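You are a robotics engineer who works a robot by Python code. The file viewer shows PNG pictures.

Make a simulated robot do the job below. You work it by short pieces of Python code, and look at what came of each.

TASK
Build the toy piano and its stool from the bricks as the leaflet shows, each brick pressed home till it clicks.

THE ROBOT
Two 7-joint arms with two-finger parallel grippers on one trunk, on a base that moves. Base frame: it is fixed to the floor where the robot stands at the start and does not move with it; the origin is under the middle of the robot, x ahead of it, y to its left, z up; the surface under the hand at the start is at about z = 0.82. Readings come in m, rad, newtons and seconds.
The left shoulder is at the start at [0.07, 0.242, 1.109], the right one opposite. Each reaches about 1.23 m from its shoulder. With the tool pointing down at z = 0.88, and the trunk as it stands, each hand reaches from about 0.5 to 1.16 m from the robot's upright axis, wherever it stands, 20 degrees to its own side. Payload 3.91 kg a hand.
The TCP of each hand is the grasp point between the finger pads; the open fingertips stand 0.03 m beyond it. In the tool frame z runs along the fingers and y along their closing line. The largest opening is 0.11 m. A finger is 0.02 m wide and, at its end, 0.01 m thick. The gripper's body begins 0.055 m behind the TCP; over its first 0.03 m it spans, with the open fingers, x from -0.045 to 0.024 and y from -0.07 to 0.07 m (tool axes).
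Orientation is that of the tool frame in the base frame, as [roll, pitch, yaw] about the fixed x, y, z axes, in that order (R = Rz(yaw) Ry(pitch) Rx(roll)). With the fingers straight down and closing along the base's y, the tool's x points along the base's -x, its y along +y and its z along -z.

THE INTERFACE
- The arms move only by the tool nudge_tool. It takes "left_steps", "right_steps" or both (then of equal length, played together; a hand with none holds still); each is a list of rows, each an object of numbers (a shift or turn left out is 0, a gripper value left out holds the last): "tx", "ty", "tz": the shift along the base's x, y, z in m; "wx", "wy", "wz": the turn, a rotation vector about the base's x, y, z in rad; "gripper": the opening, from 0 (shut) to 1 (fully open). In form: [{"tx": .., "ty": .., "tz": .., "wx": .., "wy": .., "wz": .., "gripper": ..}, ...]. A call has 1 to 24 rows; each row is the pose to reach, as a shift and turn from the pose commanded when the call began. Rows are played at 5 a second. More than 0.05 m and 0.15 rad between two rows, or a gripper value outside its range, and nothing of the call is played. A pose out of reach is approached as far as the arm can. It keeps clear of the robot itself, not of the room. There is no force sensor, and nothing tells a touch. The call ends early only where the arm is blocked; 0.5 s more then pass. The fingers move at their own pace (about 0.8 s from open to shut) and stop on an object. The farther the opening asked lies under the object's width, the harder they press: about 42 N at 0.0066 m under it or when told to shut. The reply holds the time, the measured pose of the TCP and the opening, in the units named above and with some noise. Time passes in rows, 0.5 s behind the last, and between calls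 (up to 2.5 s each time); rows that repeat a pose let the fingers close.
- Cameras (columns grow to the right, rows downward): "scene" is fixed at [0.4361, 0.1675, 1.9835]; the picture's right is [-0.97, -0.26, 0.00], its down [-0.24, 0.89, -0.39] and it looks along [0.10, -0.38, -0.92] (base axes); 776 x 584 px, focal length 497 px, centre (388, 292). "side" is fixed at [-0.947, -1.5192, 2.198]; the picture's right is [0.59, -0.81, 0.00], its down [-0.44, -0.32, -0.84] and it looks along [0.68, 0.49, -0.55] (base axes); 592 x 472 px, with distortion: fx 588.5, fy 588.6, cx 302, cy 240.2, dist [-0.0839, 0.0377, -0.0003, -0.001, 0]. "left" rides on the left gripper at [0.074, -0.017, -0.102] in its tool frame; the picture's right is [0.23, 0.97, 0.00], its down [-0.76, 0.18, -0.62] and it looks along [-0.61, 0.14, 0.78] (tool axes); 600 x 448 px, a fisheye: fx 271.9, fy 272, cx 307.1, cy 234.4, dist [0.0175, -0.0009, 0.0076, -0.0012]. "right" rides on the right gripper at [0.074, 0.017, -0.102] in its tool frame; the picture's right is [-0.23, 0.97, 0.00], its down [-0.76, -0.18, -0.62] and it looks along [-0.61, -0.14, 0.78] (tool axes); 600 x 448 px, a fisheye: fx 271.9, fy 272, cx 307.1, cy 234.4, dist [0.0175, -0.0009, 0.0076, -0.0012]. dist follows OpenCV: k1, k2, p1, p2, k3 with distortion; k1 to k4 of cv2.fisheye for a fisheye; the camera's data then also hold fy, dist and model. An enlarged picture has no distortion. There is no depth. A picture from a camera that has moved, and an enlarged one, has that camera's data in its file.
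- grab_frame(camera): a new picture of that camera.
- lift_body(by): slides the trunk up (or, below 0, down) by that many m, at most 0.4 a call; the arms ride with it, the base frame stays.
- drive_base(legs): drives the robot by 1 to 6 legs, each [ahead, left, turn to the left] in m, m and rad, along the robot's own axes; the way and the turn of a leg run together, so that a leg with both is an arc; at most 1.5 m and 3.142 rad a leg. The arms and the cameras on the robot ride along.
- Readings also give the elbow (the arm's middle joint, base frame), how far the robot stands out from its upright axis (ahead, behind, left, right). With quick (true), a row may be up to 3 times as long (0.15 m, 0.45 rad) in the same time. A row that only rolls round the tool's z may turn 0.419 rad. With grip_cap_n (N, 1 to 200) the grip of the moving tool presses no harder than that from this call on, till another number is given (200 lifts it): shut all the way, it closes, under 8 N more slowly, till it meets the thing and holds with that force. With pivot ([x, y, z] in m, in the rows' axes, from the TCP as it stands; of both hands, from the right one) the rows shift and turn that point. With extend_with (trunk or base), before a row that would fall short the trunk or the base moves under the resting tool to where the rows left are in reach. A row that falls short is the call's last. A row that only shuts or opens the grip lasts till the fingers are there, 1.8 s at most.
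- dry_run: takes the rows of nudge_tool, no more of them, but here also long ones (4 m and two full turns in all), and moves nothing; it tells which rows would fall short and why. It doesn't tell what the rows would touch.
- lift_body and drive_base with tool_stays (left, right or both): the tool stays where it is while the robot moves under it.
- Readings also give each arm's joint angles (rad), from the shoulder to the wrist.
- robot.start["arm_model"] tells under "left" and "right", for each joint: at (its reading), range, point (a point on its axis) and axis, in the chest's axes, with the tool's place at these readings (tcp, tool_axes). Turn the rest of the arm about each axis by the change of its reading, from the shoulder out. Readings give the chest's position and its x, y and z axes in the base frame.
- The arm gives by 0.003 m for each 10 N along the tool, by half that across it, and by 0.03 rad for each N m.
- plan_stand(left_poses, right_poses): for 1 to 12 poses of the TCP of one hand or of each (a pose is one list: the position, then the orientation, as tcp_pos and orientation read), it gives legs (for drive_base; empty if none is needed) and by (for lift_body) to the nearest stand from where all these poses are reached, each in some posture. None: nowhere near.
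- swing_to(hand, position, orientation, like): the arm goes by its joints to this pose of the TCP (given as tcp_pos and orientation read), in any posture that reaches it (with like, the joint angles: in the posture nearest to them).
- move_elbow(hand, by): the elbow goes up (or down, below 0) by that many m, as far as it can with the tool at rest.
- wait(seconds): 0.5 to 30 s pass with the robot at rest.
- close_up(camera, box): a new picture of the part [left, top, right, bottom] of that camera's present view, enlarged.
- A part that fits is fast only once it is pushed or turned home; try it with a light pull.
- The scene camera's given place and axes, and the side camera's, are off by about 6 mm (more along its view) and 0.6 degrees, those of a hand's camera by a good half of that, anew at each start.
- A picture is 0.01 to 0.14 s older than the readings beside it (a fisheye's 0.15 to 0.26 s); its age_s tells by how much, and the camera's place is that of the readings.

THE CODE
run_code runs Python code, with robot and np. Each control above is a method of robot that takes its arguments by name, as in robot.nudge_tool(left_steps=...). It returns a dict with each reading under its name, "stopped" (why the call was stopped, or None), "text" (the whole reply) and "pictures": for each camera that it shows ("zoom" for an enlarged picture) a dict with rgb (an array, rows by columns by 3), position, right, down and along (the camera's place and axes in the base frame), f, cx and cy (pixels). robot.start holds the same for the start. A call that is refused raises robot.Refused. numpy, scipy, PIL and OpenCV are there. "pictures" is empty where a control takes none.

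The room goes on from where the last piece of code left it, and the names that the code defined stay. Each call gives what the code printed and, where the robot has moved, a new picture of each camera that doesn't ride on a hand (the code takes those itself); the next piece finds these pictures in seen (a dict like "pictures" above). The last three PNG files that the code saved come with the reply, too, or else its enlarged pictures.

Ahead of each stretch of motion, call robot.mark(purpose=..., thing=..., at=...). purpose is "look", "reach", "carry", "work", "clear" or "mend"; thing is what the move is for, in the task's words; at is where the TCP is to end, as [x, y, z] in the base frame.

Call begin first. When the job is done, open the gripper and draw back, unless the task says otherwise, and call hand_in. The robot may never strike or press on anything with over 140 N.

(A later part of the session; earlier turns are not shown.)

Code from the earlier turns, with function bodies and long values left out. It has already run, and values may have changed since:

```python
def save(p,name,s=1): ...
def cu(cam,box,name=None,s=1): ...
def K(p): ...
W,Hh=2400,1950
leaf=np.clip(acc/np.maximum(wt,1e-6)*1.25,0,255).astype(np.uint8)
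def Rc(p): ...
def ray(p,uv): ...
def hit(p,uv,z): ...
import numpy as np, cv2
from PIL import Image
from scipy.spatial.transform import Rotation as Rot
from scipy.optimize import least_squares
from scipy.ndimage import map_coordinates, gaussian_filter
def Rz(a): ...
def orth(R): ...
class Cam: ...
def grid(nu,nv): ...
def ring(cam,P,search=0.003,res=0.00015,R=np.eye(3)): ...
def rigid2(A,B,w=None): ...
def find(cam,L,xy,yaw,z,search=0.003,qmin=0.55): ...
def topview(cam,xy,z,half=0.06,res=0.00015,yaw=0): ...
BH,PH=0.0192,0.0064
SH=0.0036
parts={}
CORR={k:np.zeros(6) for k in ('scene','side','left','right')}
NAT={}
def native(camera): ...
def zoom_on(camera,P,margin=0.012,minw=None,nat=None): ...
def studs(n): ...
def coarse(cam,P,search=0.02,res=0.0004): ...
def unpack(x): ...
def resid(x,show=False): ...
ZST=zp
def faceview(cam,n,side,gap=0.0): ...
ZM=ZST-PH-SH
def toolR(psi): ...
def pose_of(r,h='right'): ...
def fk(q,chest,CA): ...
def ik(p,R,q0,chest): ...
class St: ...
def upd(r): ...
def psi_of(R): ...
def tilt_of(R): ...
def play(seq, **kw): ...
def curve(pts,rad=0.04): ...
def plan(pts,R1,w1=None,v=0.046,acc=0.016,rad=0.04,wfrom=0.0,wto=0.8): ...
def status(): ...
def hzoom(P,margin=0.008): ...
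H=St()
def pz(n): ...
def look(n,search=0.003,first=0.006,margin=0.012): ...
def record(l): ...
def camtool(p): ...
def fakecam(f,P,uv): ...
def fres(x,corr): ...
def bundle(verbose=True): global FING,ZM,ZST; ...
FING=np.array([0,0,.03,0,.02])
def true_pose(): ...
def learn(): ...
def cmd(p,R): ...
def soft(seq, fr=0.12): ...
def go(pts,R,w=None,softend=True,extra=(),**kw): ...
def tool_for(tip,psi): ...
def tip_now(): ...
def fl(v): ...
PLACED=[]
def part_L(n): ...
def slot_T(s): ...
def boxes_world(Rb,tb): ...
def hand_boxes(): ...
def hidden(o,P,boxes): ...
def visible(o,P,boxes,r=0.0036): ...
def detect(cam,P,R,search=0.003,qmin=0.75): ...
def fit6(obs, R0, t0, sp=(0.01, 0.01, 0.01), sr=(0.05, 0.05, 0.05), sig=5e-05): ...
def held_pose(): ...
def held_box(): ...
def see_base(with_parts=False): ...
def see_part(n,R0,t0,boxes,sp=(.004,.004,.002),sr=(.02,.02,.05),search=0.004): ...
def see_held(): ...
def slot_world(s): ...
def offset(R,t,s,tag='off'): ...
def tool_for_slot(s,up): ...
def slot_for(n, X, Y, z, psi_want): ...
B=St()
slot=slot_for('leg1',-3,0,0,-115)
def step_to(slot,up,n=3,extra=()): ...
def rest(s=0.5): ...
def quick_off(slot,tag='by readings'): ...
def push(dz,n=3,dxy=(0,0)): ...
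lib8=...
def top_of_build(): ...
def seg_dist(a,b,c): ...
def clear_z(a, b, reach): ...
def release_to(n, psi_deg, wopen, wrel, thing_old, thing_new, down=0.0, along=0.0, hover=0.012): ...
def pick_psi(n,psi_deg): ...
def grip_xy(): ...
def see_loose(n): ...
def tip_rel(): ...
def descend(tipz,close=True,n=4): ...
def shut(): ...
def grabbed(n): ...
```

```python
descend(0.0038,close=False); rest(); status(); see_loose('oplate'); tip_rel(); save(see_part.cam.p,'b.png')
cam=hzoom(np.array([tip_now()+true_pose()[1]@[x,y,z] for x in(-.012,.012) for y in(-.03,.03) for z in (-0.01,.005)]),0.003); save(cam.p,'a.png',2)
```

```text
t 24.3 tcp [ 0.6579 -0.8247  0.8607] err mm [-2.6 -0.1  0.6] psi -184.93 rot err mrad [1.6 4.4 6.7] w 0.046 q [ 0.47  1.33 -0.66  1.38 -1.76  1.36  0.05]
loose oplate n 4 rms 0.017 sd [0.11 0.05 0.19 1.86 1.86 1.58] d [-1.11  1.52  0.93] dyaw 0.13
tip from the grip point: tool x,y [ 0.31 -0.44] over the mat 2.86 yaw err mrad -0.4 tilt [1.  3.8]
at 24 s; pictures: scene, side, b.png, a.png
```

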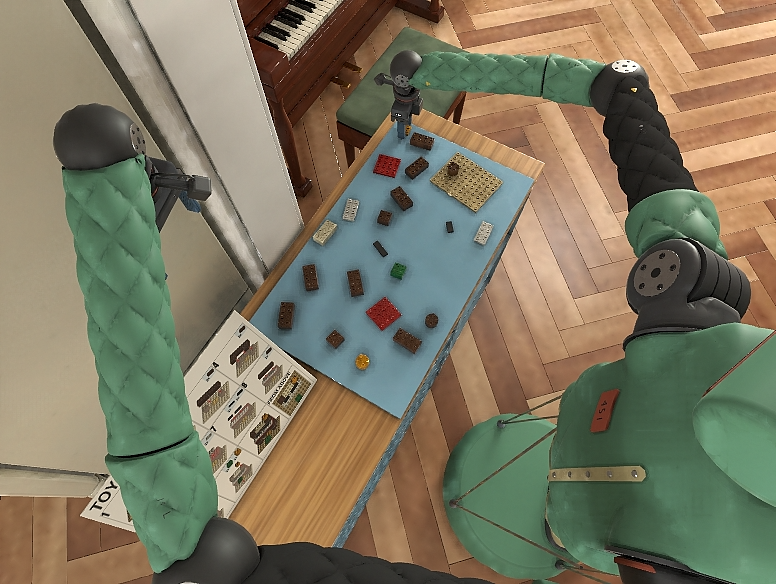

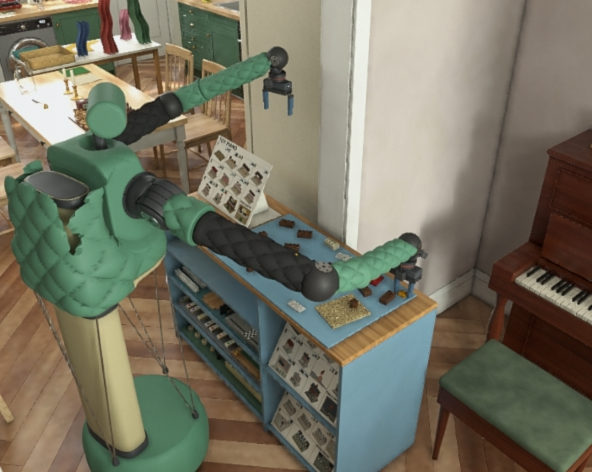

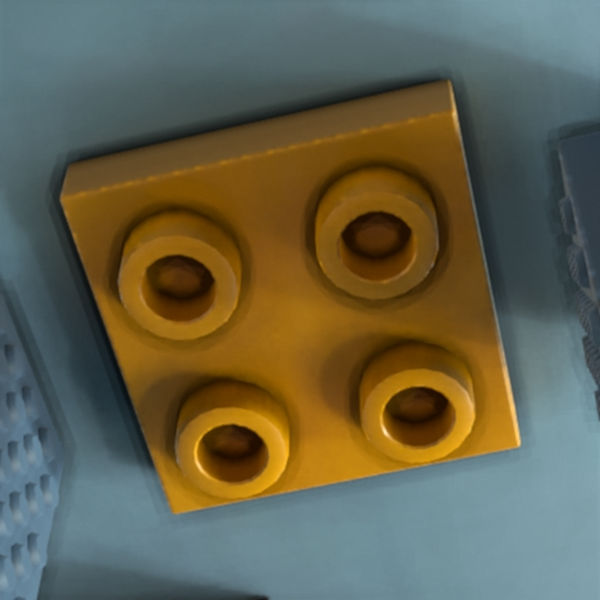

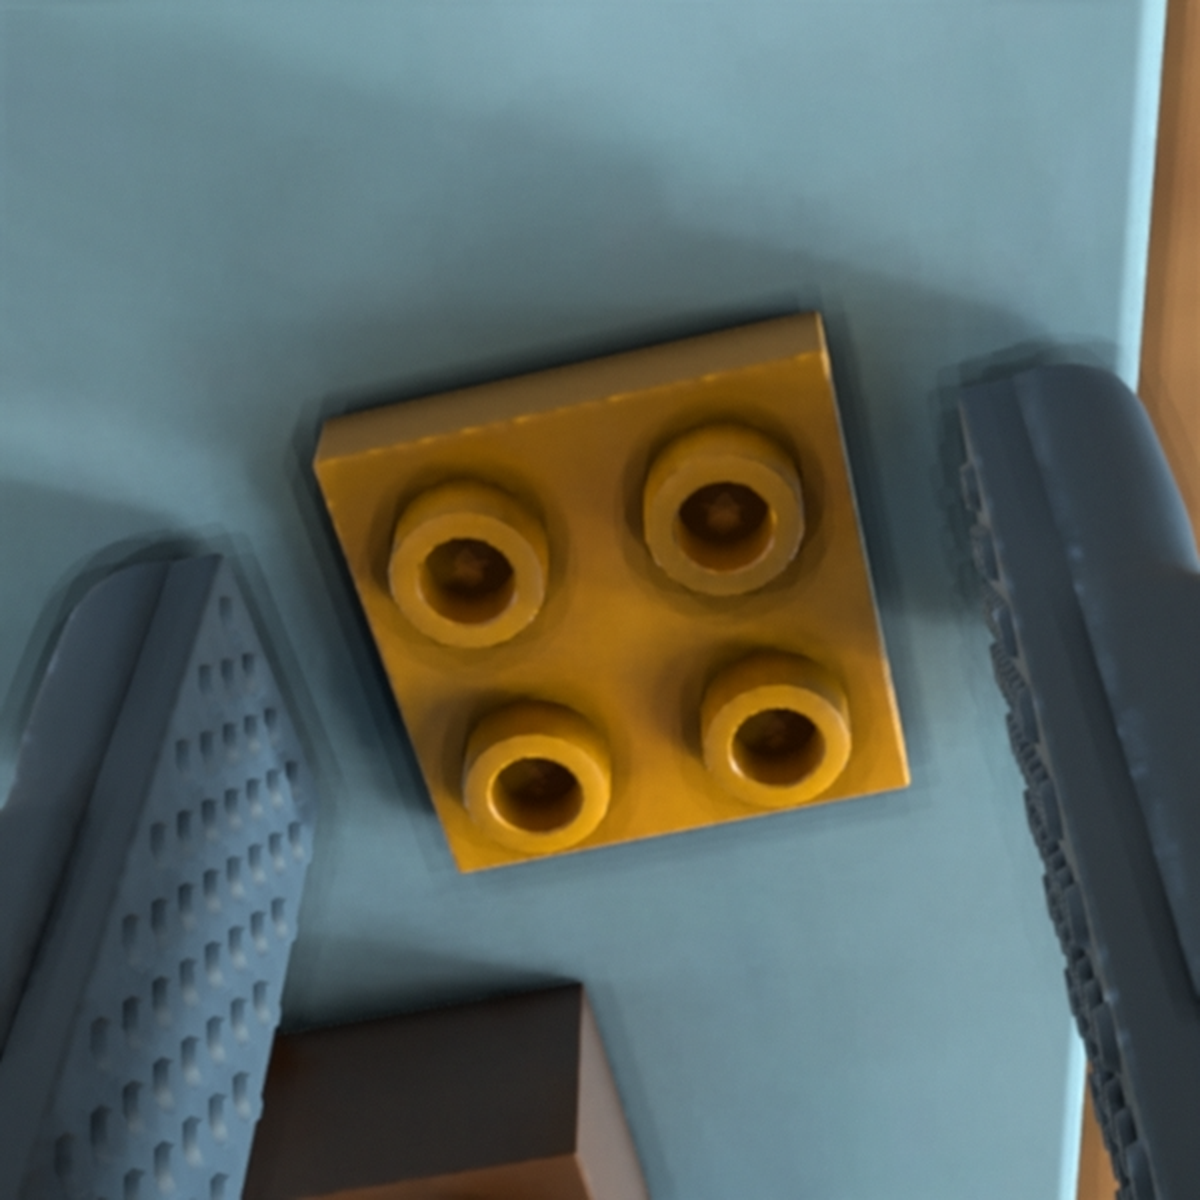

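```python
descend(0.0038,close=True,n=1); rest(); status(); see_loose('oplate'); tip_rel(); grabbed('oplate'); see_held(); save(see_part.cam.p,'b.png',1.5)
```

```text
t 26.0 tcp [ 0.6586 -0.8251  0.8616] err mm [-1.4 -0.1  0.6] psi -185.33 rot err mrad [ 3.4  5.1 -0.7] w 0.0304 q [ 0.47  1.34 -0.66  1.39 -1.75  1.35  0.05]
loose oplate n 4 rms 0.036 sd [0.12 0.05 0.21 1.89 1.91 1.88] d [ 0.34 -0.3   1.29] dyaw -0.12
tip from the grip point: tool x,y [-0.84 -0.05] over the mat 3.2 yaw err mrad -4.1 tilt [ 0.3 -0.1]
held: n 4 rms 0.014 sd [0.16 0.08 0.23 4.93 4.87 1.91] in tool mm [ 1.33 -0.26 33.14] change [-0.43  0.14  0.49] [ -6.7 -17.5  -1.2]
at 26 s; pictures: scene, side, b.png
```

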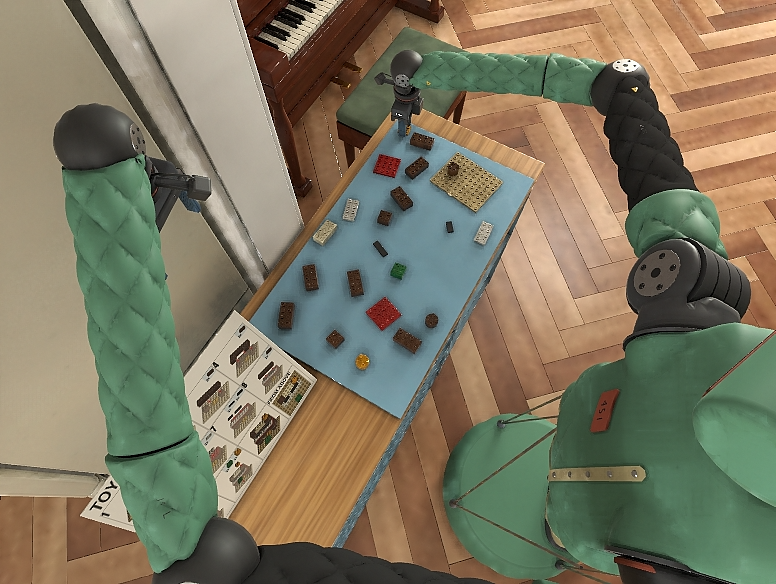

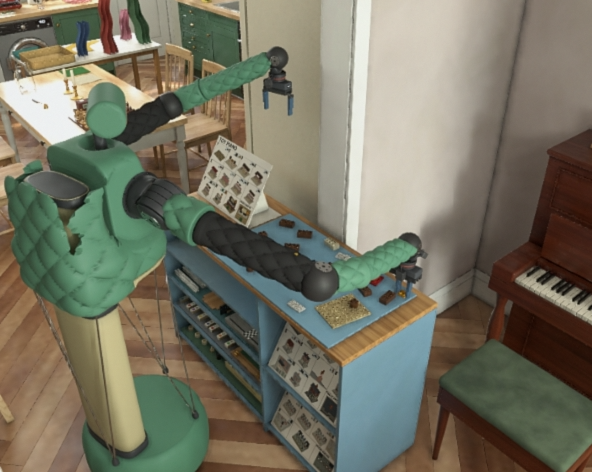

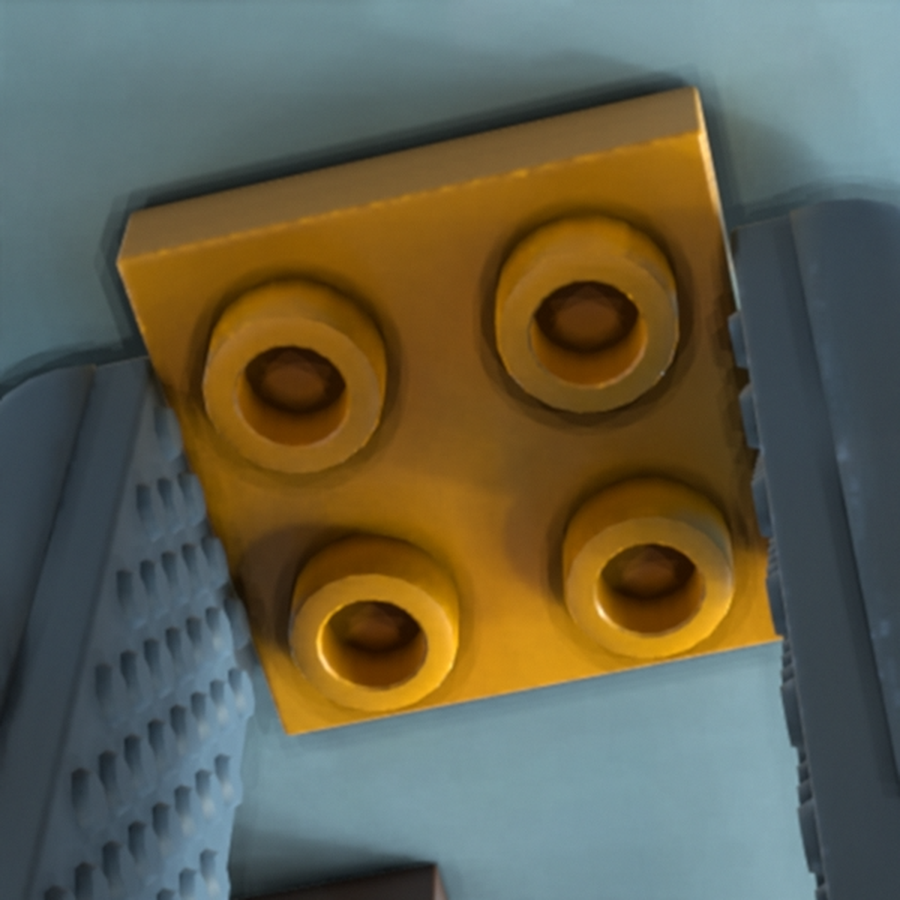

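```python
lib9=r'''
GAP=0.0002
def part_edges(n,R,t,o,gap=None):
    q=parts[n]; g=GAP if gap is None else gap; a,b,h=q['nu']*.008-g,q['nv']*.008-g,q['h']; E=[]
    if n in('leg1','leg2','oround'):
        th=np.linspace(0,2*np.pi,49)
        for i in range(48):
            p1,p2=np.array([np.cos(th[i])*a,np.sin(th[i])*a,h]),np.array([np.cos(th[i+1])*a,np.sin(th[i+1])*a,h]); E.append(((p1+p2)/2,p2-p1,0))
        return E
    C=[np.array(c) for c in((a,b,0),(-a,b,0),(-a,-b,0),(a,-b,0))]; ol=R.T@(o-t)
    for i in range(4):
        p1,p2=C[i],C[(i+1)%4]; d=p2-p1; nr=np.array([d[1],-d[0],0]); nr/=np.linalg.norm(nr); m=max(6,int(np.linalg.norm(d)/0.0015))
        face=(ol-p1)@nr/np.linalg.norm(ol-p1)
        for f in np.linspace(0.06,0.94,m):
            if not(0<face<0.12): E.append((p1+d*f+[0,0,h],d,i))
            if face>0.12: E.append((p1+d*f,d,4+i))
    return E
def edge_obs(cam,n,R,t,boxes,search=0.001):
    E=part_edges(n,R,t,cam.t); L=np.array([e[0] for e in E]); D=np.array([e[1] for e in E]); ids=np.array([e[2] for e in E]); P=L@R.T+t
    bx=list(boxes)
    if n[0]!='t':
        for s in part_L(n): bx.append((R,R@(s-[0,0,SH/2])+t,np.array([.005,.005,SH/2])))
    ok=visible(cam.t,P+R[:,2]*1e-5,bx,0.0004)&cam.inside(P,15); L,D,P,ids=L[ok],D[ok],P[ok],ids[ok]
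    uv=cam.proj(P); tg=cam.proj(P+(D@R.T)/np.linalg.norm(D,axis=1)[:,None]*1e-4)-uv; tg/=np.linalg.norm(tg,axis=1)[:,None]; nr=np.c_[tg[:,1],-tg[:,0]]
    px=cam.f/np.linalg.norm(P-cam.t,axis=1).mean(); ss=np.arange(-search*px,search*px+.1,0.5); img=np.log(cam.rgb.astype(np.float32)+15); pr=0
    for k in np.arange(-4,5,2):
        G=(uv[:,None,:]+nr[:,None,:]*ss[None,:,None]+tg[:,None,:]*k-0.5).astype(np.float32); pr=pr+cv2.remap(img,G[...,0],G[...,1],cv2.INTER_LINEAR)/5
    g=np.linalg.norm(np.gradient(gaussian_filter(pr,(0,2,0),mode='nearest'),axis=1),axis=2); out=[]
    for i in range(len(L)):
        j=np.argmax(g[i])
        if 1<j<len(ss)-2 and g[i,j]>0.02:
            dj=(g[i,j-1]-g[i,j+1])/(2*(g[i,j-1]-2*g[i,j]+g[i,j+1])); out.append((L[i],uv[i]+nr[i]*(ss[j]+dj*.5),nr[i],ids[i]))
    return [np.array([o[k] for o in out]) for k in range(4)],px
def fit_full(cam,n,R0,t0,R,t,boxes,sp,sr,st=None,searches=(0.0008,0.0005),show=None):
    for search in searches:
        (L,uv,nr,ids),px=edge_obs(cam,n,R,t,boxes,search); cnt=np.array([np.sum(ids==i) for i in ids]); sg=0.00007*np.sqrt(np.maximum(cnt,2)/2.)
        def res(x):
            Rr=Rot.from_rotvec(x[3:]).as_matrix()@R0; tt=t0+x[:3]; e=((cam.proj(L@Rr.T+tt)-uv)*nr).sum(1)/px
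            k=0.00015; r=[np.sign(e)*k*np.sqrt(np.log1p((e/k)**2))/sg]
            if st is not None:
                e2=(cam.proj(st[0]@Rr.T+tt)-st[1]).ravel()/px/0.00003; r.append(np.sign(e2)*3*np.sqrt(np.log1p((e2/3)**2)))
            res.e=e; return np.concatenate(r+[x[:3]/np.array(sp),x[3:]/np.array(sr)])
        s=least_squares(res,np.r_[t-t0,Rot.from_matrix(R@R0.T).as_rotvec()],x_scale=0.001); x=s.x; res(x)
        R=Rot.from_rotvec(x[3:]).as_matrix()@R0; t=t0+x[:3]; sd=np.sqrt(np.diag(np.linalg.inv(s.jac.T@s.jac)))
    fit_full.info='edges '+str({int(i):(int(np.sum(ids==i)),round(float(np.median(res.e[ids==i]))*1e3,2)) for i in np.unique(ids)})+' sd '+str((sd*1e3).round(2))
    im=cam.rgb.copy()
    for q in cam.proj(L@R.T+t): cv2.circle(im,(int(q[0]),int(q[1])),1,(255,0,0),-1)
    fit_full.im=im
    return R,t
'''
open('lib9.py','w').write(lib9); exec(lib9)
cam=see_part.cam; R,t=held_pose(); L=part_L('oplate'); d=detect(cam,L@R.T+t,R,0.001); st=(L[[k for k,_ in d]],np.array([u for _,u in d])); p,Rt=true_pose()
for GAP in(0.0001,0.0002,0.0003,0.0004):
    R1,t1=fit_full(cam,'oplate',R,t,R,t,hand_boxes(),(.003,.003,.002),(.03,.03,.03),st)
    print(GAP,fit_full.info,(Rt.T@(t1-p)*1e3).round(2),(Rt.T@R1[:,2]*1e3).round(1))
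Image.fromarray(fit_full.im).resize((900,900)).save('a.png')
```

```text
0.0001 edges {1: (21, 0.1), 2: (3, -0.17), 3: (11, -0.39), 5: (21, 0.02)} sd [0.11 0.07 0.17 4.79 3.95 1.85] [ 1.3  -0.22 33.21] [  18.8  -11.3 -999.8]
0.0002 edges {1: (21, 0.18), 2: (3, -0.1), 3: (19, -0.38), 5: (21, 0.08)} sd [0.11 0.07 0.18 4.79 3.97 1.87] [ 1.42 -0.2  33.05] [  15.2  -10.8 -999.8]
0.0003 edges {1: (20, 0.26), 2: (3, -0.05), 3: (4, -0.35), 5: (20, 0.14)} sd [0.12 0.07 0.19 4.92 4.1  1.94] [ 1.54 -0.2  32.91] [  11.8   -8.9 -999.9]
0.0004 edges {1: (20, 0.33), 2: (3, 0.0), 3: (4, -0.35), 5: (20, 0.21)} sd [0.13 0.08 0.2  5.04 4.21 2.  ] [ 1.64 -0.21 32.78] [   8.5   -6.5 -999.9]
at 26 s; pictures: a.png
```

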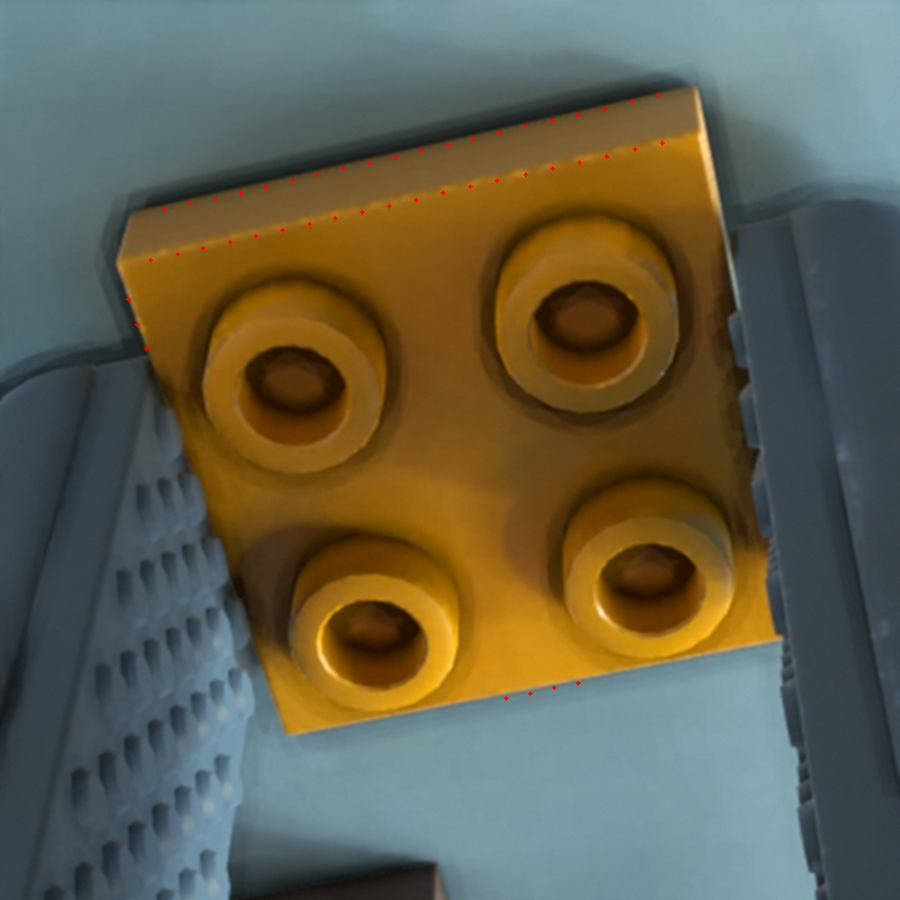

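```python
R,t=held_pose(); Ls=part_L('oplate')@R.T+t; o=Cam(H.nat,CORR['right']).t; ims=[]
for k in range(4):
    cam=hzoom(Ls[k],0.009); c,q=ring(cam,Ls[k],0.001); d=o-c; yaw=np.arctan2(d[1],d[0])
    im=topview(cam,c[:2],c[2],0.009,0.00003,yaw); ims.append(im)
    tanv=np.hypot(*d[:2])/d[2]; print(k,'tan',round(tanv,3),'r',round(ring.r*1e3,2))
    for nm,pr in(('along',im[290:310].astype(float).mean(0)),('across',im[:,290:310].astype(float).mean(1))):
        g=np.linalg.norm(np.gradient(gaussian_filter(np.log(pr+15),(2,0)),axis=0),axis=1)
        print('  ',nm,[(round((i-300)*.03,2),round(g[i]*100,1)) for i in range(1,len(g)-1) if g[i]>g[i-1] and g[i]>=g[i+1] and g[i]>0.008].__repr__().replace('np.float64',''))
Image.fromarray(np.vstack([np.hstack(ims[:2]),np.hstack(ims[2:])])).save('a.png')
```

```text
0 tan 0.538 r 2.92
   along [(-8.46, (1.8)), (-5.85, (1.8)), (-5.34, (1.8)), (-4.62, (6.5)), (-4.29, (1.0)), (-3.96, (1.2)), (-3.3, (1.7)), (-2.91, (11.5)), (-2.46, (0.9)), (-1.05, (5.2)), (-0.54, (3.5)), (-0.3, (3.6)), (1.2, (1.2)), (1.44, (0.9)), (1.77, (3.6)), (2.55, (5.3)), (2.91, (18.9)), (3.27, (1.5)), (3.63, (0.8)), (3.9, (2.0)), (4.29, (1.5)), (4.56, (3.1)), (5.07, (0.9)), (5.64, (5.0)), (6.6, (4.3)), (7.08, (3.4)), (7.47, (2.9)), (8.43, (1.0))]
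   across [(-8.4, (1.5)), (-7.65, (9.0)), (-7.32, (7.0)), (-7.11, (4.8)), (-6.36, (2.0)), (-5.91, (2.6)), (-5.46, (6.8)), (-5.01, (2.8)), (-4.8, (24.1)), (-4.53, (6.5)), (-4.2, (0.9)), (-3.99, (1.2)), (-3.75, (1.0)), (-3.21, (4.0)), (-2.82, (10.6)), (-2.19, (7.2)), (-1.62, (2.0)), (-1.32, (2.2)), (-0.99, (2.5)), (0.39, (1.2)), (1.05, (1.9)), (1.35, (3.4)), (1.71, (1.6)), (2.49, (5.4)), (2.82, (4.4)), (3.15, (8.1)), (3.39, (0.9)), (3.78, (1.3)), (4.02, (1.8)), (4.23, (2.2)), (4.74, (16.1)), (4.95, (4.8)), (5.25, (3.8)), (5.82, (3.3))]
1 tan 0.501 r 2.88
   along [(-8.58, (3.0)), (-8.31, (1.5)), (-8.04, (1.9)), (-7.74, (1.7)), (-6.27, (0.8)), (-6.0, (2.4)), (-5.52, (5.5)), (-4.92, (1.5)), (-4.68, (11.6)), (-4.32, (1.1)), (-4.14, (1.0)), (-3.87, (0.8)), (-3.3, (3.9)), (-2.97, (11.4)), (-1.2, (5.6)), (-0.93, (3.1)), (-0.48, (3.9)), (-0.3, (3.7)), (0.21, (0.8)), (0.36, (0.9)), (0.72, (1.0)), (1.17, (1.2)), (1.35, (1.4)), (1.89, (5.6)), (2.31, (0.8)), (2.58, (6.3)), (2.88, (18.1)), (3.9, (2.3)), (4.53, (1.0)), (5.61, (5.8)), (6.24, (4.0)), (7.17, (3.6)), (7.44, (1.5)), (8.64, (1.2)), (8.88, (2.5))]
   across [(-5.88, (2.5)), (-5.58, (4.1)), (-5.37, (4.9)), (-4.74, (13.8)), (-3.33, (1.1)), (-2.82, (8.6)), (-2.46, (7.0)), (-1.68, (2.6)), (-1.38, (3.5)), (-0.72, (0.9)), (0.93, (1.5)), (1.44, (3.1)), (1.83, (2.7)), (2.4, (7.1)), (2.88, (9.5)), (3.15, (3.9)), (3.33, (2.0)), (3.81, (1.9)), (4.2, (1.1)), (4.53, (2.3)), (4.8, (16.7)), (5.01, (3.7)), (5.52, (8.5)), (5.94, (2.5)), (6.21, (2.6)), (6.72, (4.3)), (7.08, (3.1)), (7.32, (16.0)), (7.65, (1.8)), (8.07, (5.0)), (8.31, (2.3))]
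2 tan 0.659 r 2.93
   along [(-5.01, (13.4)), (-4.53, (3.3)), (-4.05, (2.0)), (-2.85, (15.0)), (-0.87, (3.0)), (-0.6, (3.6)), (-0.24, (3.1)), (0.36, (3.4)), (0.48, (3.4)), (1.2, (1.4)), (1.89, (3.4)), (2.19, (0.9)), (2.64, (6.2)), (2.94, (22.1)), (3.24, (1.7)), (3.81, (1.1)), (4.38, (1.5)), (4.68, (13.6)), (6.87, (2.8)), (7.23, (5.8)), (7.65, (2.3)), (7.92, (2.2)), (8.37, (2.5))]
   across [(-8.79, (1.9)), (-8.07, (6.7)), (-6.96, (12.7)), (-6.33, (3.9)), (-6.03, (1.7)), (-5.85, (2.2)), (-5.58, (5.7)), (-4.92, (12.8)), (-4.14, (1.5)), (-3.3, (11.5)), (-2.97, (21.2)), (-2.37, (4.1)), (-2.1, (4.1)), (-1.8, (4.0)), (-1.47, (1.6)), (-0.72, (1.1)), (0.48, (1.0)), (0.66, (0.9)), (0.96, (1.7)), (1.71, (2.7)), (2.31, (4.4)), (2.73, (10.9)), (3.03, (8.3)), (3.66, (2.1)), (4.02, (2.7)), (4.68, (21.2)), (4.89, (4.4)), (5.16, (3.3)), (5.61, (2.3)), (5.88, (1.6))]
3 tan 0.629 r 2.93
   along [(-5.82, (0.8)), (-4.8, (15.0)), (-4.53, (5.1)), (-4.26, (2.8)), (-3.39, (2.9)), (-3.12, (5.8)), (-2.82, (11.6)), (-0.72, (4.5)), (-0.3, (3.3)), (0.09, (2.9)), (0.3, (2.7)), (0.66, (3.6)), (1.08, (1.5)), (1.29, (1.0)), (1.89, (3.9)), (2.22, (1.3)), (2.7, (7.0)), (2.97, (16.5)), (3.3, (1.0)), (4.68, (7.2)), (5.28, (0.9)), (6.72, (2.8)), (7.02, (3.8)), (7.35, (2.3)), (7.56, (3.2)), (7.8, (3.9)), (8.43, (1.1)), (8.82, (1.0))]
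   across [(-8.04, (0.8)), (-6.0, (2.4)), (-5.73, (2.4)), (-5.34, (4.8)), (-4.74, (12.8)), (-4.29, (1.8)), (-3.9, (1.0)), (-3.24, (8.0)), (-2.91, (16.8)), (-2.16, (5.6)), (-1.71, (2.7)), (-1.08, (1.8)), (-0.66, (1.3)), (0.6, (1.2)), (0.87, (1.7)), (1.17, (1.4)), (2.04, (5.3)), (2.76, (10.6)), (3.06, (5.7)), (3.66, (2.3)), (4.23, (3.5)), (4.71, (14.6)), (5.16, (1.1)), (5.43, (5.3)), (5.67, (1.3)), (5.91, (2.7)), (6.33, (10.4)), (6.9, (3.7)), (7.2, (3.6)), (7.41, (2.2)), (7.74, (1.6))]
at 26 s; pictures: a.png
```

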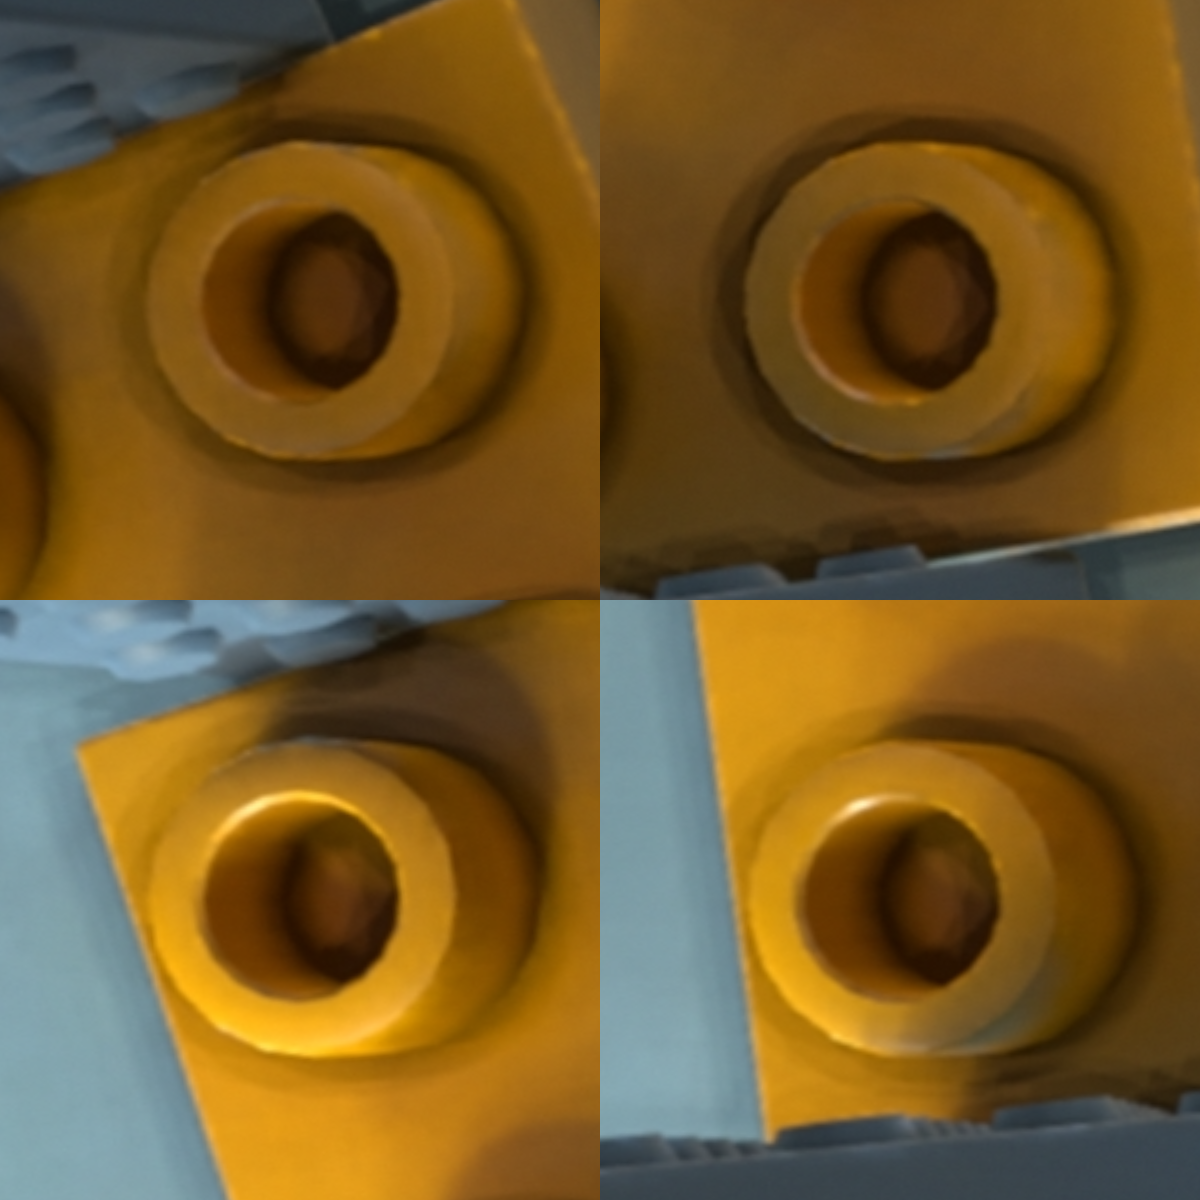

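```python
SH=0.004; GAP=0.00035; ZM=ZST-PH-SH; B.t[2]=ZM+PH
lib10=r'''
def see_held():
    n=H.held; R0,t0=held_pose(); p,Rt=true_pose()
    if n[0]=='t':
        q=parts[n]; cam=hzoom(t0+np.array([[a*q['nu']*.008,b*.008,PH] for a in(-1,1) for b in(-1,1)])@R0.T,0.006); see_part.cam=cam
        R,t=fit_full(cam,n,R0,t0,R0,t0,hand_boxes(),(.002,.002,.0006),(.012,.012,.03),searches=(0.0013,0.0007,0.0005)); see_part.info=fit_full.info
    else:
        x=see_part(n,R0,t0,hand_boxes()[:1],sp=(.003,.003,.001),sr=(.012,.012,.03))
        if x is None: return R0,t0
        R,t=x
    hR,ht=Rt.T@R,Rt.T@(t-p)
    print('held:',see_part.info,'in tool mm',(ht*1e3).round(2),'tilt',(hR[:2,2]*1e3).round(0),'change',((ht-H.ht)*1e3).round(2))
    H.hR,H.ht=hR,ht; return R,t
def measure(slot):
    rest(); see_base(); return offset(*see_held(),slot)
def carry(X,Y,z,psi_want,thing,hover=0.006):
    global slot
    n=H.held; q=parts[n]; slot=slot_for(n,X,Y,z,psi_want); print('slot',slot); learn()
    p,R=tool_for_slot(slot,SH+hover); pc,_=true_pose(); below=H.ht[2]
    robot.mark(purpose='carry',thing=thing,at=fl(tool_for_slot(slot,0)[0]))
    zc=max(clear_z(pc,p,0.05)+0.018+below,p[2]+0.014); z0=max(ZM+BH+SH+0.02+below,zc-0.03 if np.linalg.norm((p-pc)[:2])>0.25 else zc)
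    go([[*pc[:2],z0],[*p[:2],zc],p],R,rad=0.03); d=measure(slot); status(); return d
def press(slot,depth,thing):
    robot.mark(purpose='work',thing=thing+': press home',at=fl(tool_for_slot(slot,0)[0]))
    learn(); p,R=tool_for_slot(slot,0); pc,Rc_=cmd(p,R); H.home=pc.copy(); z0=H.cp[2]; seq=[]
    zs=[z0-0.001]+list(np.linspace(pc[2]+0.0025,pc[2]-depth,max(3,int(round((depth+.0025)/0.003))+1)))
    for z in zs: seq.append((np.r_[pc[:2],z],Rc_,H.cw))
    play(seq); H.depth=depth; d=measure(slot); status(); return d
def pull(slot,thing,lift=0.0015):
    robot.mark(purpose='work',thing=thing+': light pull to check',at=fl(true_pose()[0]+[0,0,lift]))
    z0=B.t[2]; push(H.home[2]+lift-H.cp[2]); d=measure(slot); H.lifted=lift; print('plate rose mm',((B.t[2]-z0)*1e3).round(2)); return d
def done(slot):
    PLACED.append((H.held,*slot)); B.t[2]=ZM+PH; B.R=Rz(np.arctan2(B.R[1,0],B.R[0,0]))
def pics(): save(H.nat,'a.png',1.5); save(see_part.cam.p,'b.png')
'''
open('lib10.py','w').write(lib10); exec(lib10)
H.ht[2]+=0.0004; see_held()
carry(0,0,0,-205,'orange 2x2 plate (pedals)'); pics()
```

```text
held: n 4 rms 0.013 sd [0.15 0.07 0.23 4.78 4.72 1.9 ] in tool mm [ 1.3  -0.27 33.64] tilt [18. -9.] change [-0.03 -0.01  0.1 ]
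slot (0, 0, 0, 0.0)
base: n 37 of 37 moved mm [ 0.85 -2.37  0.64] z 0.835 yaw 154.78 tilt mrad [1.3 0.5] rms 0.042
held: n 4 rms 0.015 sd [0.13 0.12 0.23 4.82 4.76 1.91] in tool mm [ 1.34 -0.35 33.81] tilt [14. -3.] change [ 0.04 -0.09  0.17]
off (plate frame) mm [ 2.    1.68 10.59] mrad [-9.   6.9 -6.2]
t 29.1 tcp [ 0.4439 -0.6945  0.8795] err mm [-2.4 -0.1  2.8] psi -205.55 rot err mrad [ 3.8  1.6 -3.1] w 0.0304 q [ 0.22  1.84 -0.92  2.03 -1.64  0.81  0.78]
at 29 s; pictures: scene, side, a.png, b.png
```

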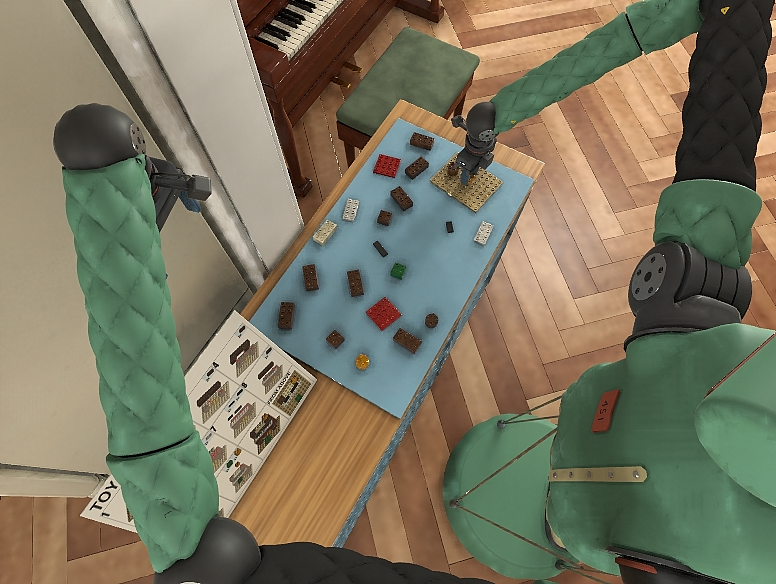

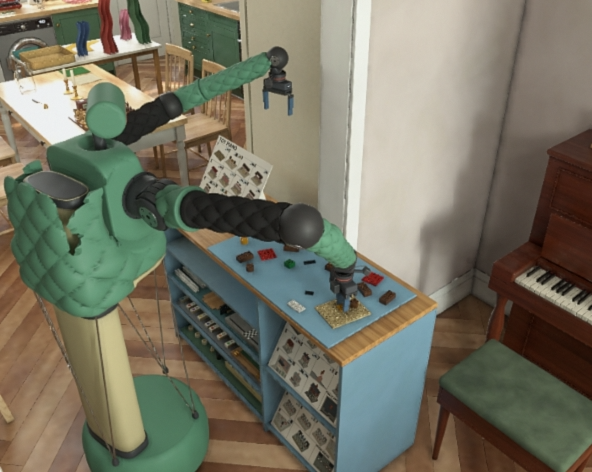

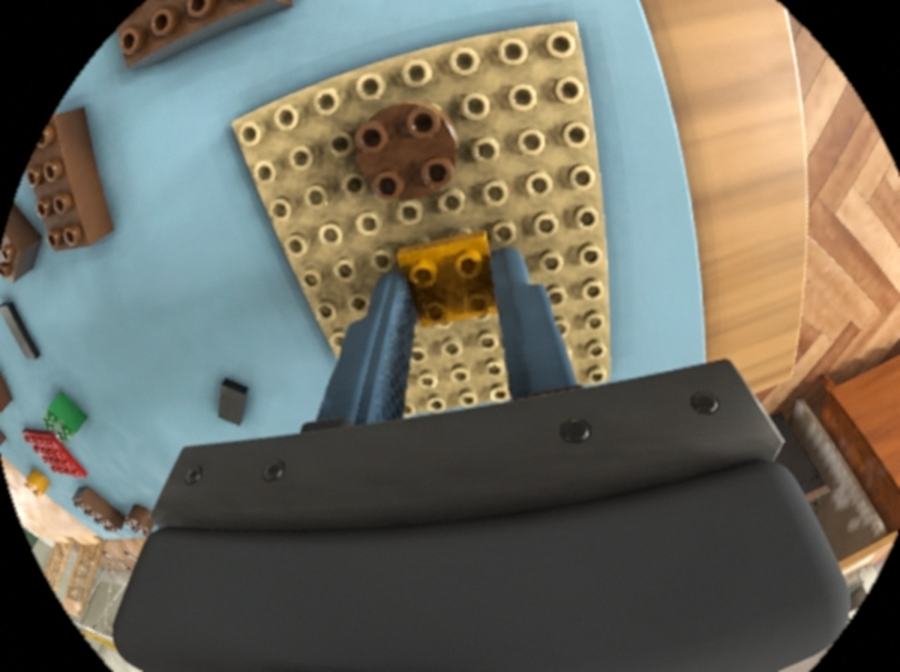

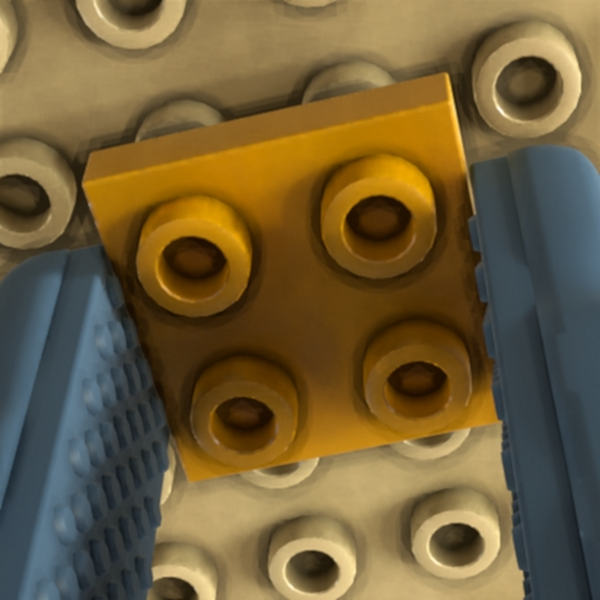

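```python
cs=[(243,327),(316,379),(170,545),(82,513)]
# rectify by matching to the side mosaic
g2=cv2.cvtColor(leaf,cv2.COLOR_RGB2GRAY)
Ks=K(NAT['scene']); src=np.float32([[82,514],[237,310],[318,378],[176,545]])
H0=cv2.getPerspectiveTransform(np.float32([[0,0],[W,0],[W,Hh],[0,Hh]]),np.float32([[80.5,514],[237,310.5],[317.5,379],[191,552]]))
acc=np.zeros((Hh,W,3));wt=np.zeros((Hh,W,1))
for x0,y0 in((180,320),(180,390),(150,420),(220,310),(220,380)):
    p=cu('scene',[x0,y0,x0+120,y0+90]); M=K(p)@np.linalg.inv(Ks)@H0
    im=cv2.warpPerspective(p['rgb'].astype(np.float32),M,(W,Hh),flags=cv2.INTER_CUBIC|cv2.WARP_INVERSE_MAP)
    m=np.zeros(p['rgb'].shape[:2],np.float32); m[4:-4,4:-4]=1; m=cv2.warpPerspective(m,M,(W,Hh),flags=cv2.INTER_NEAREST|cv2.WARP_INVERSE_MAP)[...,None]
    acc+=im*m; wt+=m
leaf2=np.clip(acc/np.maximum(wt,1e-6)*1.25,0,255).astype(np.uint8)
Image.fromarray(leaf2[200:820,1150:2400]).resize((1625,806),Image.LANCZOS).save('a.png'); Image.fromarray(leaf2[780:1950,1150:2400]).save('b.png')
```

```text
at 29 s; pictures: a.png, b.png
```

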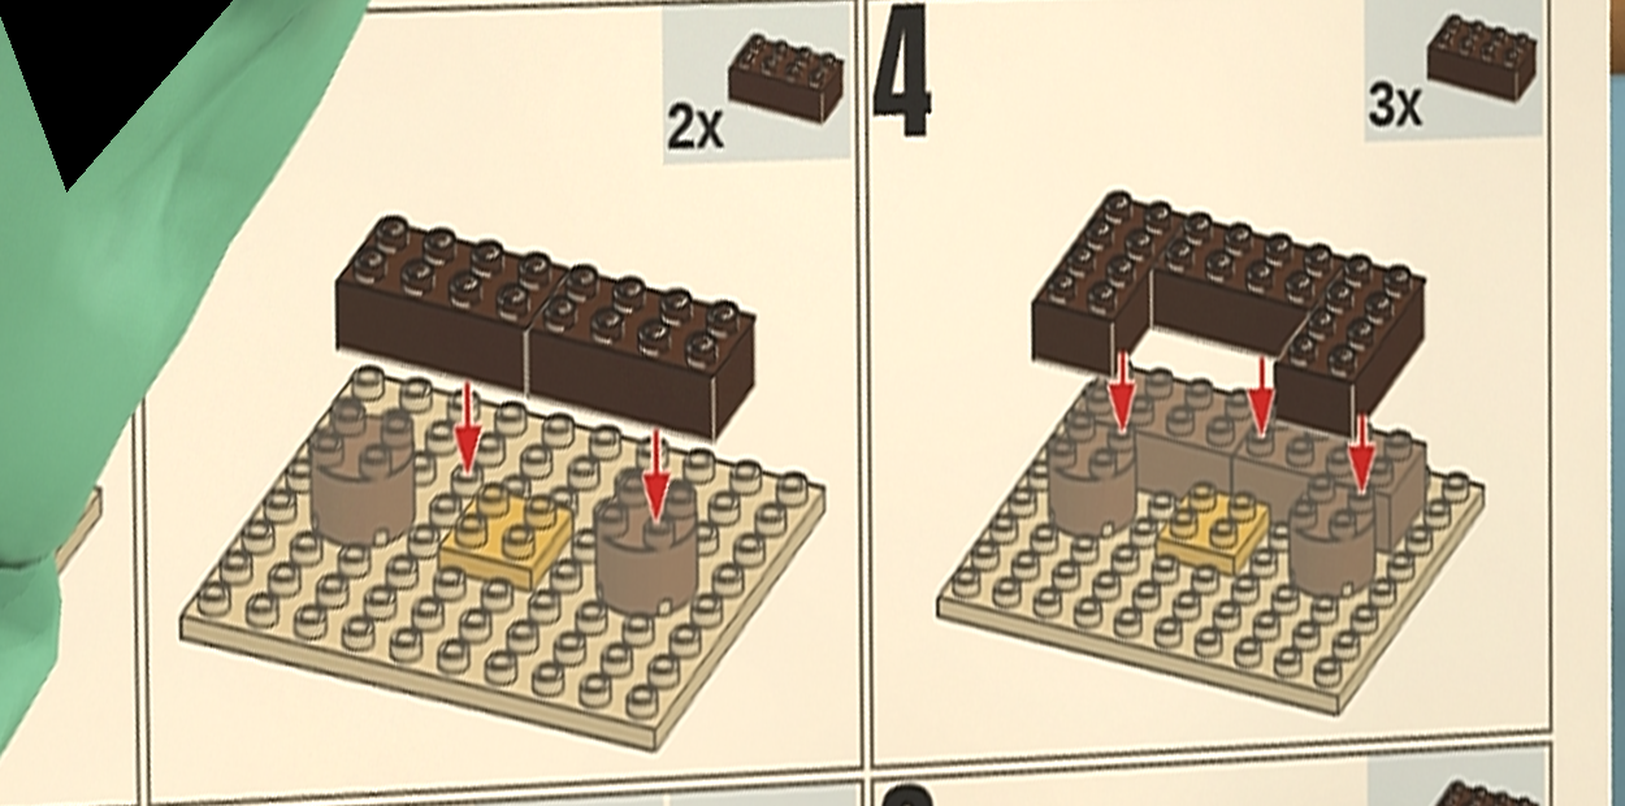

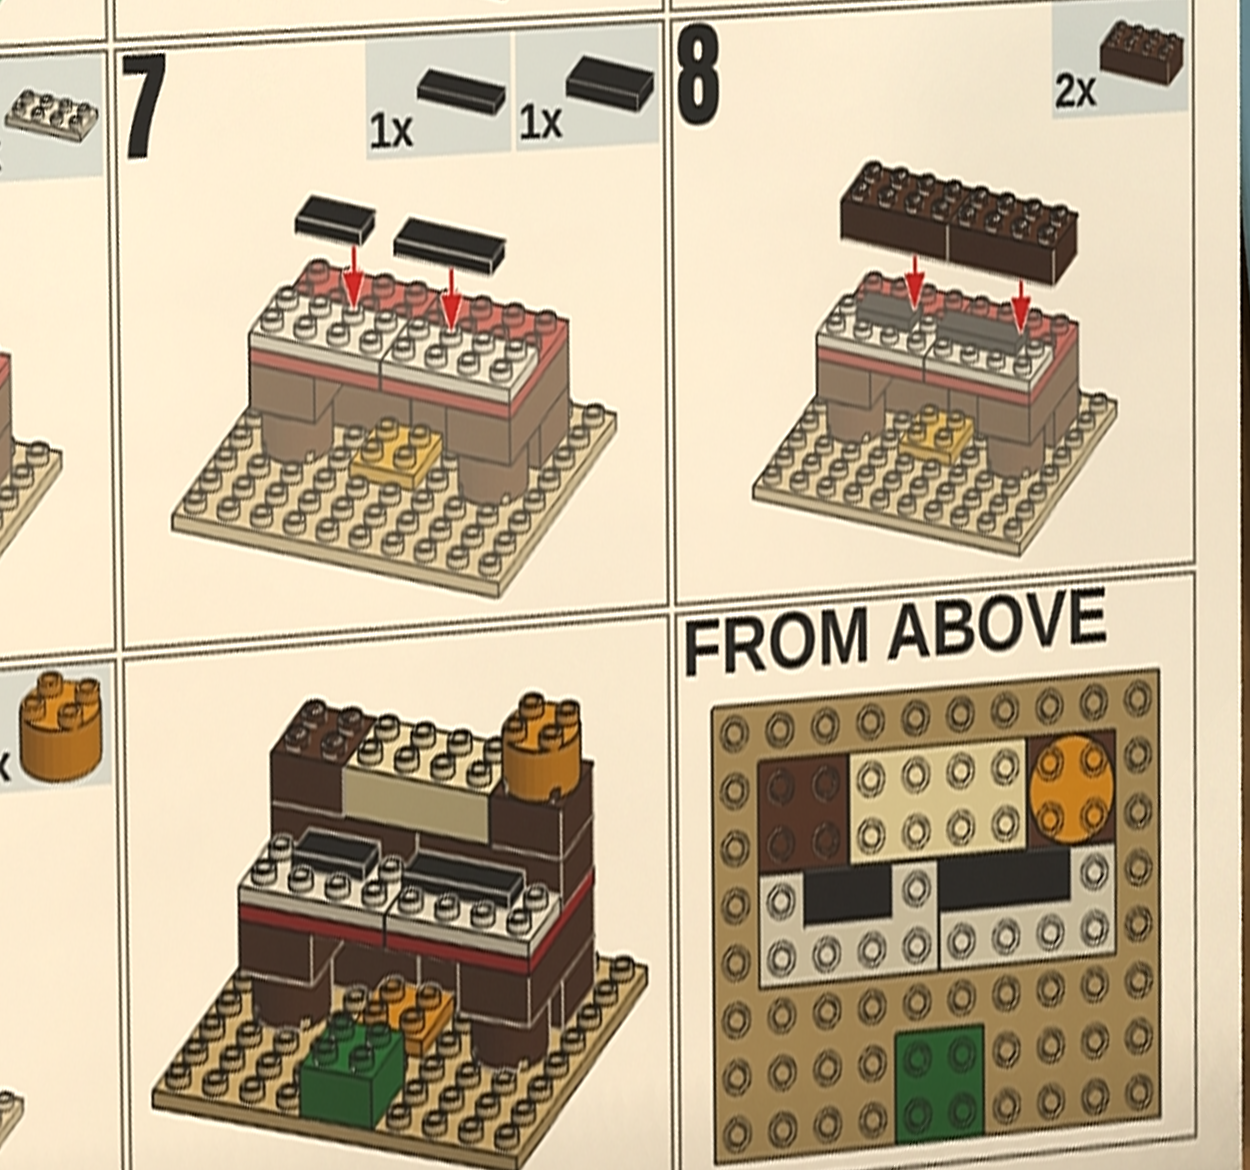

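```python
step_to(slot,SH+0.0015); d,v=measure(slot)
if np.hypot(*d[:2])<0.0012:
    press(slot,0.006,'orange 2x2 plate (pedals)')
pics()
```

```text
miss [ 1.87  1.73 -1.41] [ 5.  -0.9  2.8]
base: n 35 of 35 moved mm [ 1.28  2.45 -1.04] z 0.834 yaw 154.8 tilt mrad [ 0.2 -2. ] rms 0.039
held: n 4 rms 0.015 sd [0.13 0.12 0.23 4.79 4.73 1.91] in tool mm [ 1.29 -0.4  33.94] tilt [13. -3.] change [-0.05 -0.04  0.14]
off (plate frame) mm [-0.97  0.12  4.81] mrad [-3.2 -0.3  2.7]
base: n 33 of 33 moved mm [0.23 0.17 1.3 ] z 0.8353 yaw 154.75 tilt mrad [-0.1  0.6] rms 0.038
held: n 4 rms 0.015 sd [0.13 0.11 0.23 4.79 4.74 1.9 ] in tool mm [ 1.34 -0.35 33.77] tilt [13. -2.] change [ 0.06  0.04 -0.17]
off (plate frame) mm [ 0.22 -0.07  0.61] mrad [2.  1.8 2.2]
t 32.3 tcp [ 0.4475 -0.6936  0.8699] err mm [-0.9 -0.7  9.1] psi -205.15 rot err mrad [3.6 3.3 0.2] w 0.0304 q [ 0.21  1.82 -0.9   2.01 -1.66  0.83  0.78]
at 32 s; pictures: scene, side, a.png, b.png
```

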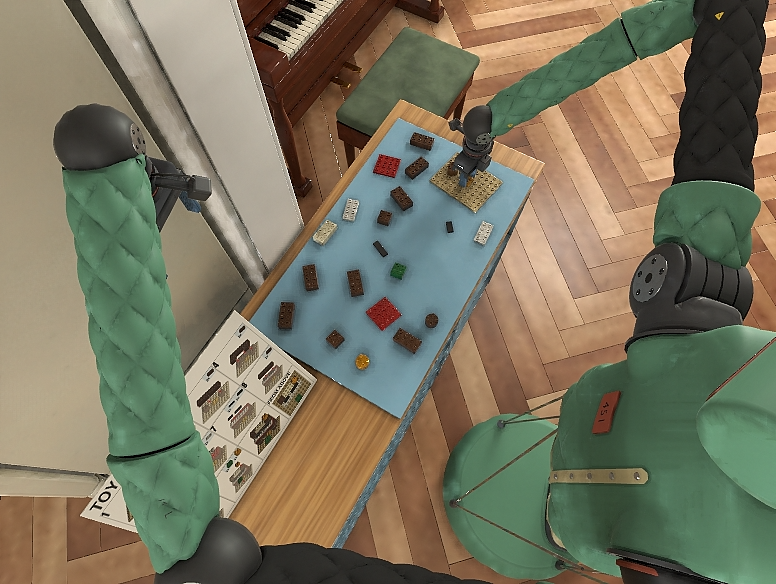

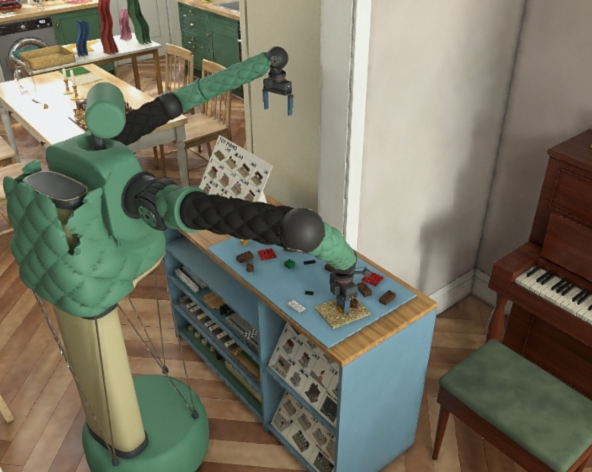

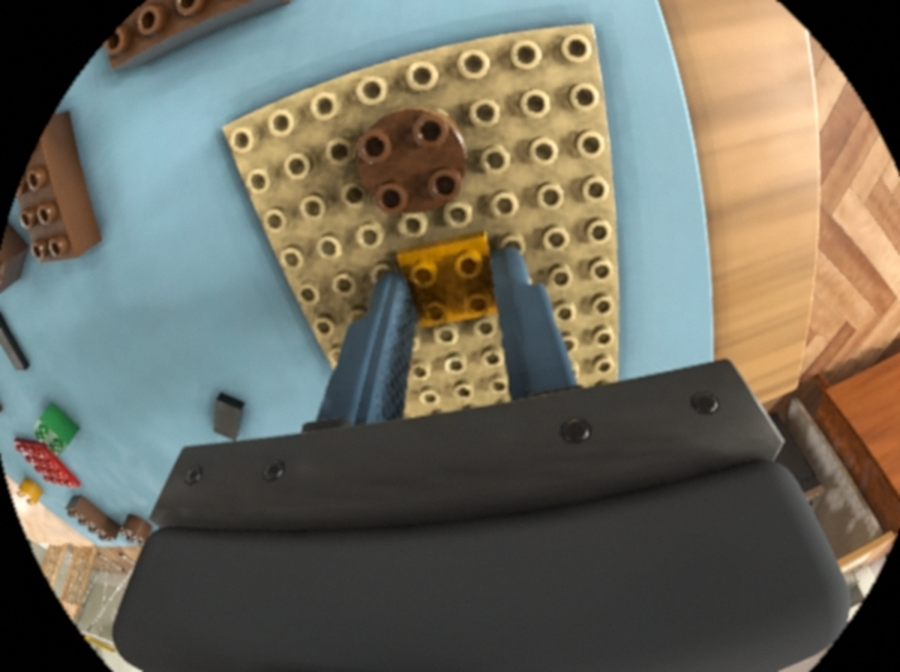

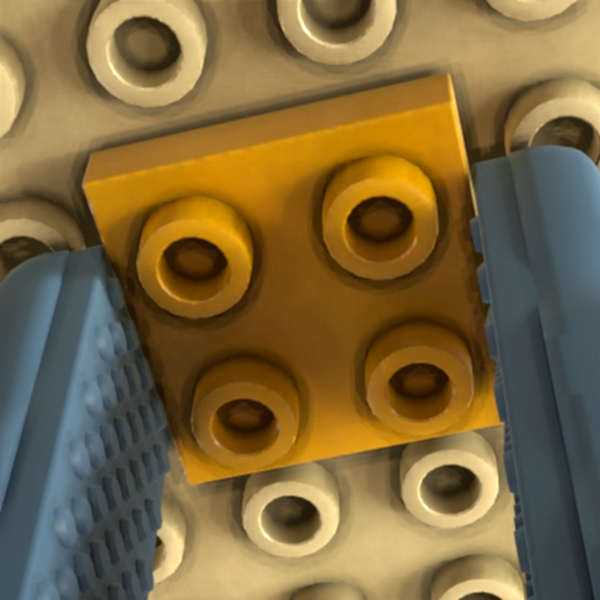

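```python
push(-0.004,2); d,v=measure(slot); status(); pics()
```

```text
base: n 33 of 33 moved mm [ 0.01  0.01 -0.01] z 0.8353 yaw 154.74 tilt mrad [-0.3 -0.9] rms 0.036
held: n 4 rms 0.016 sd [0.13 0.12 0.24 4.82 4.76 1.92] in tool mm [ 1.3  -0.39 33.91] tilt [13. -3.] change [-0.04 -0.04  0.13]
off (plate frame) mm [ 0.24 -0.11  0.51] mrad [4.  1.7 2.4]
t 33.4 tcp [ 0.4475 -0.6937  0.8699] err mm [-0.9 -0.8 13.1] psi -205.15 rot err mrad [3.6 3.3 0.2] w 0.0304 q [ 0.21  1.81 -0.9   2.01 -1.66  0.84  0.78]
at 33 s; pictures: scene, side, a.png, b.png
```

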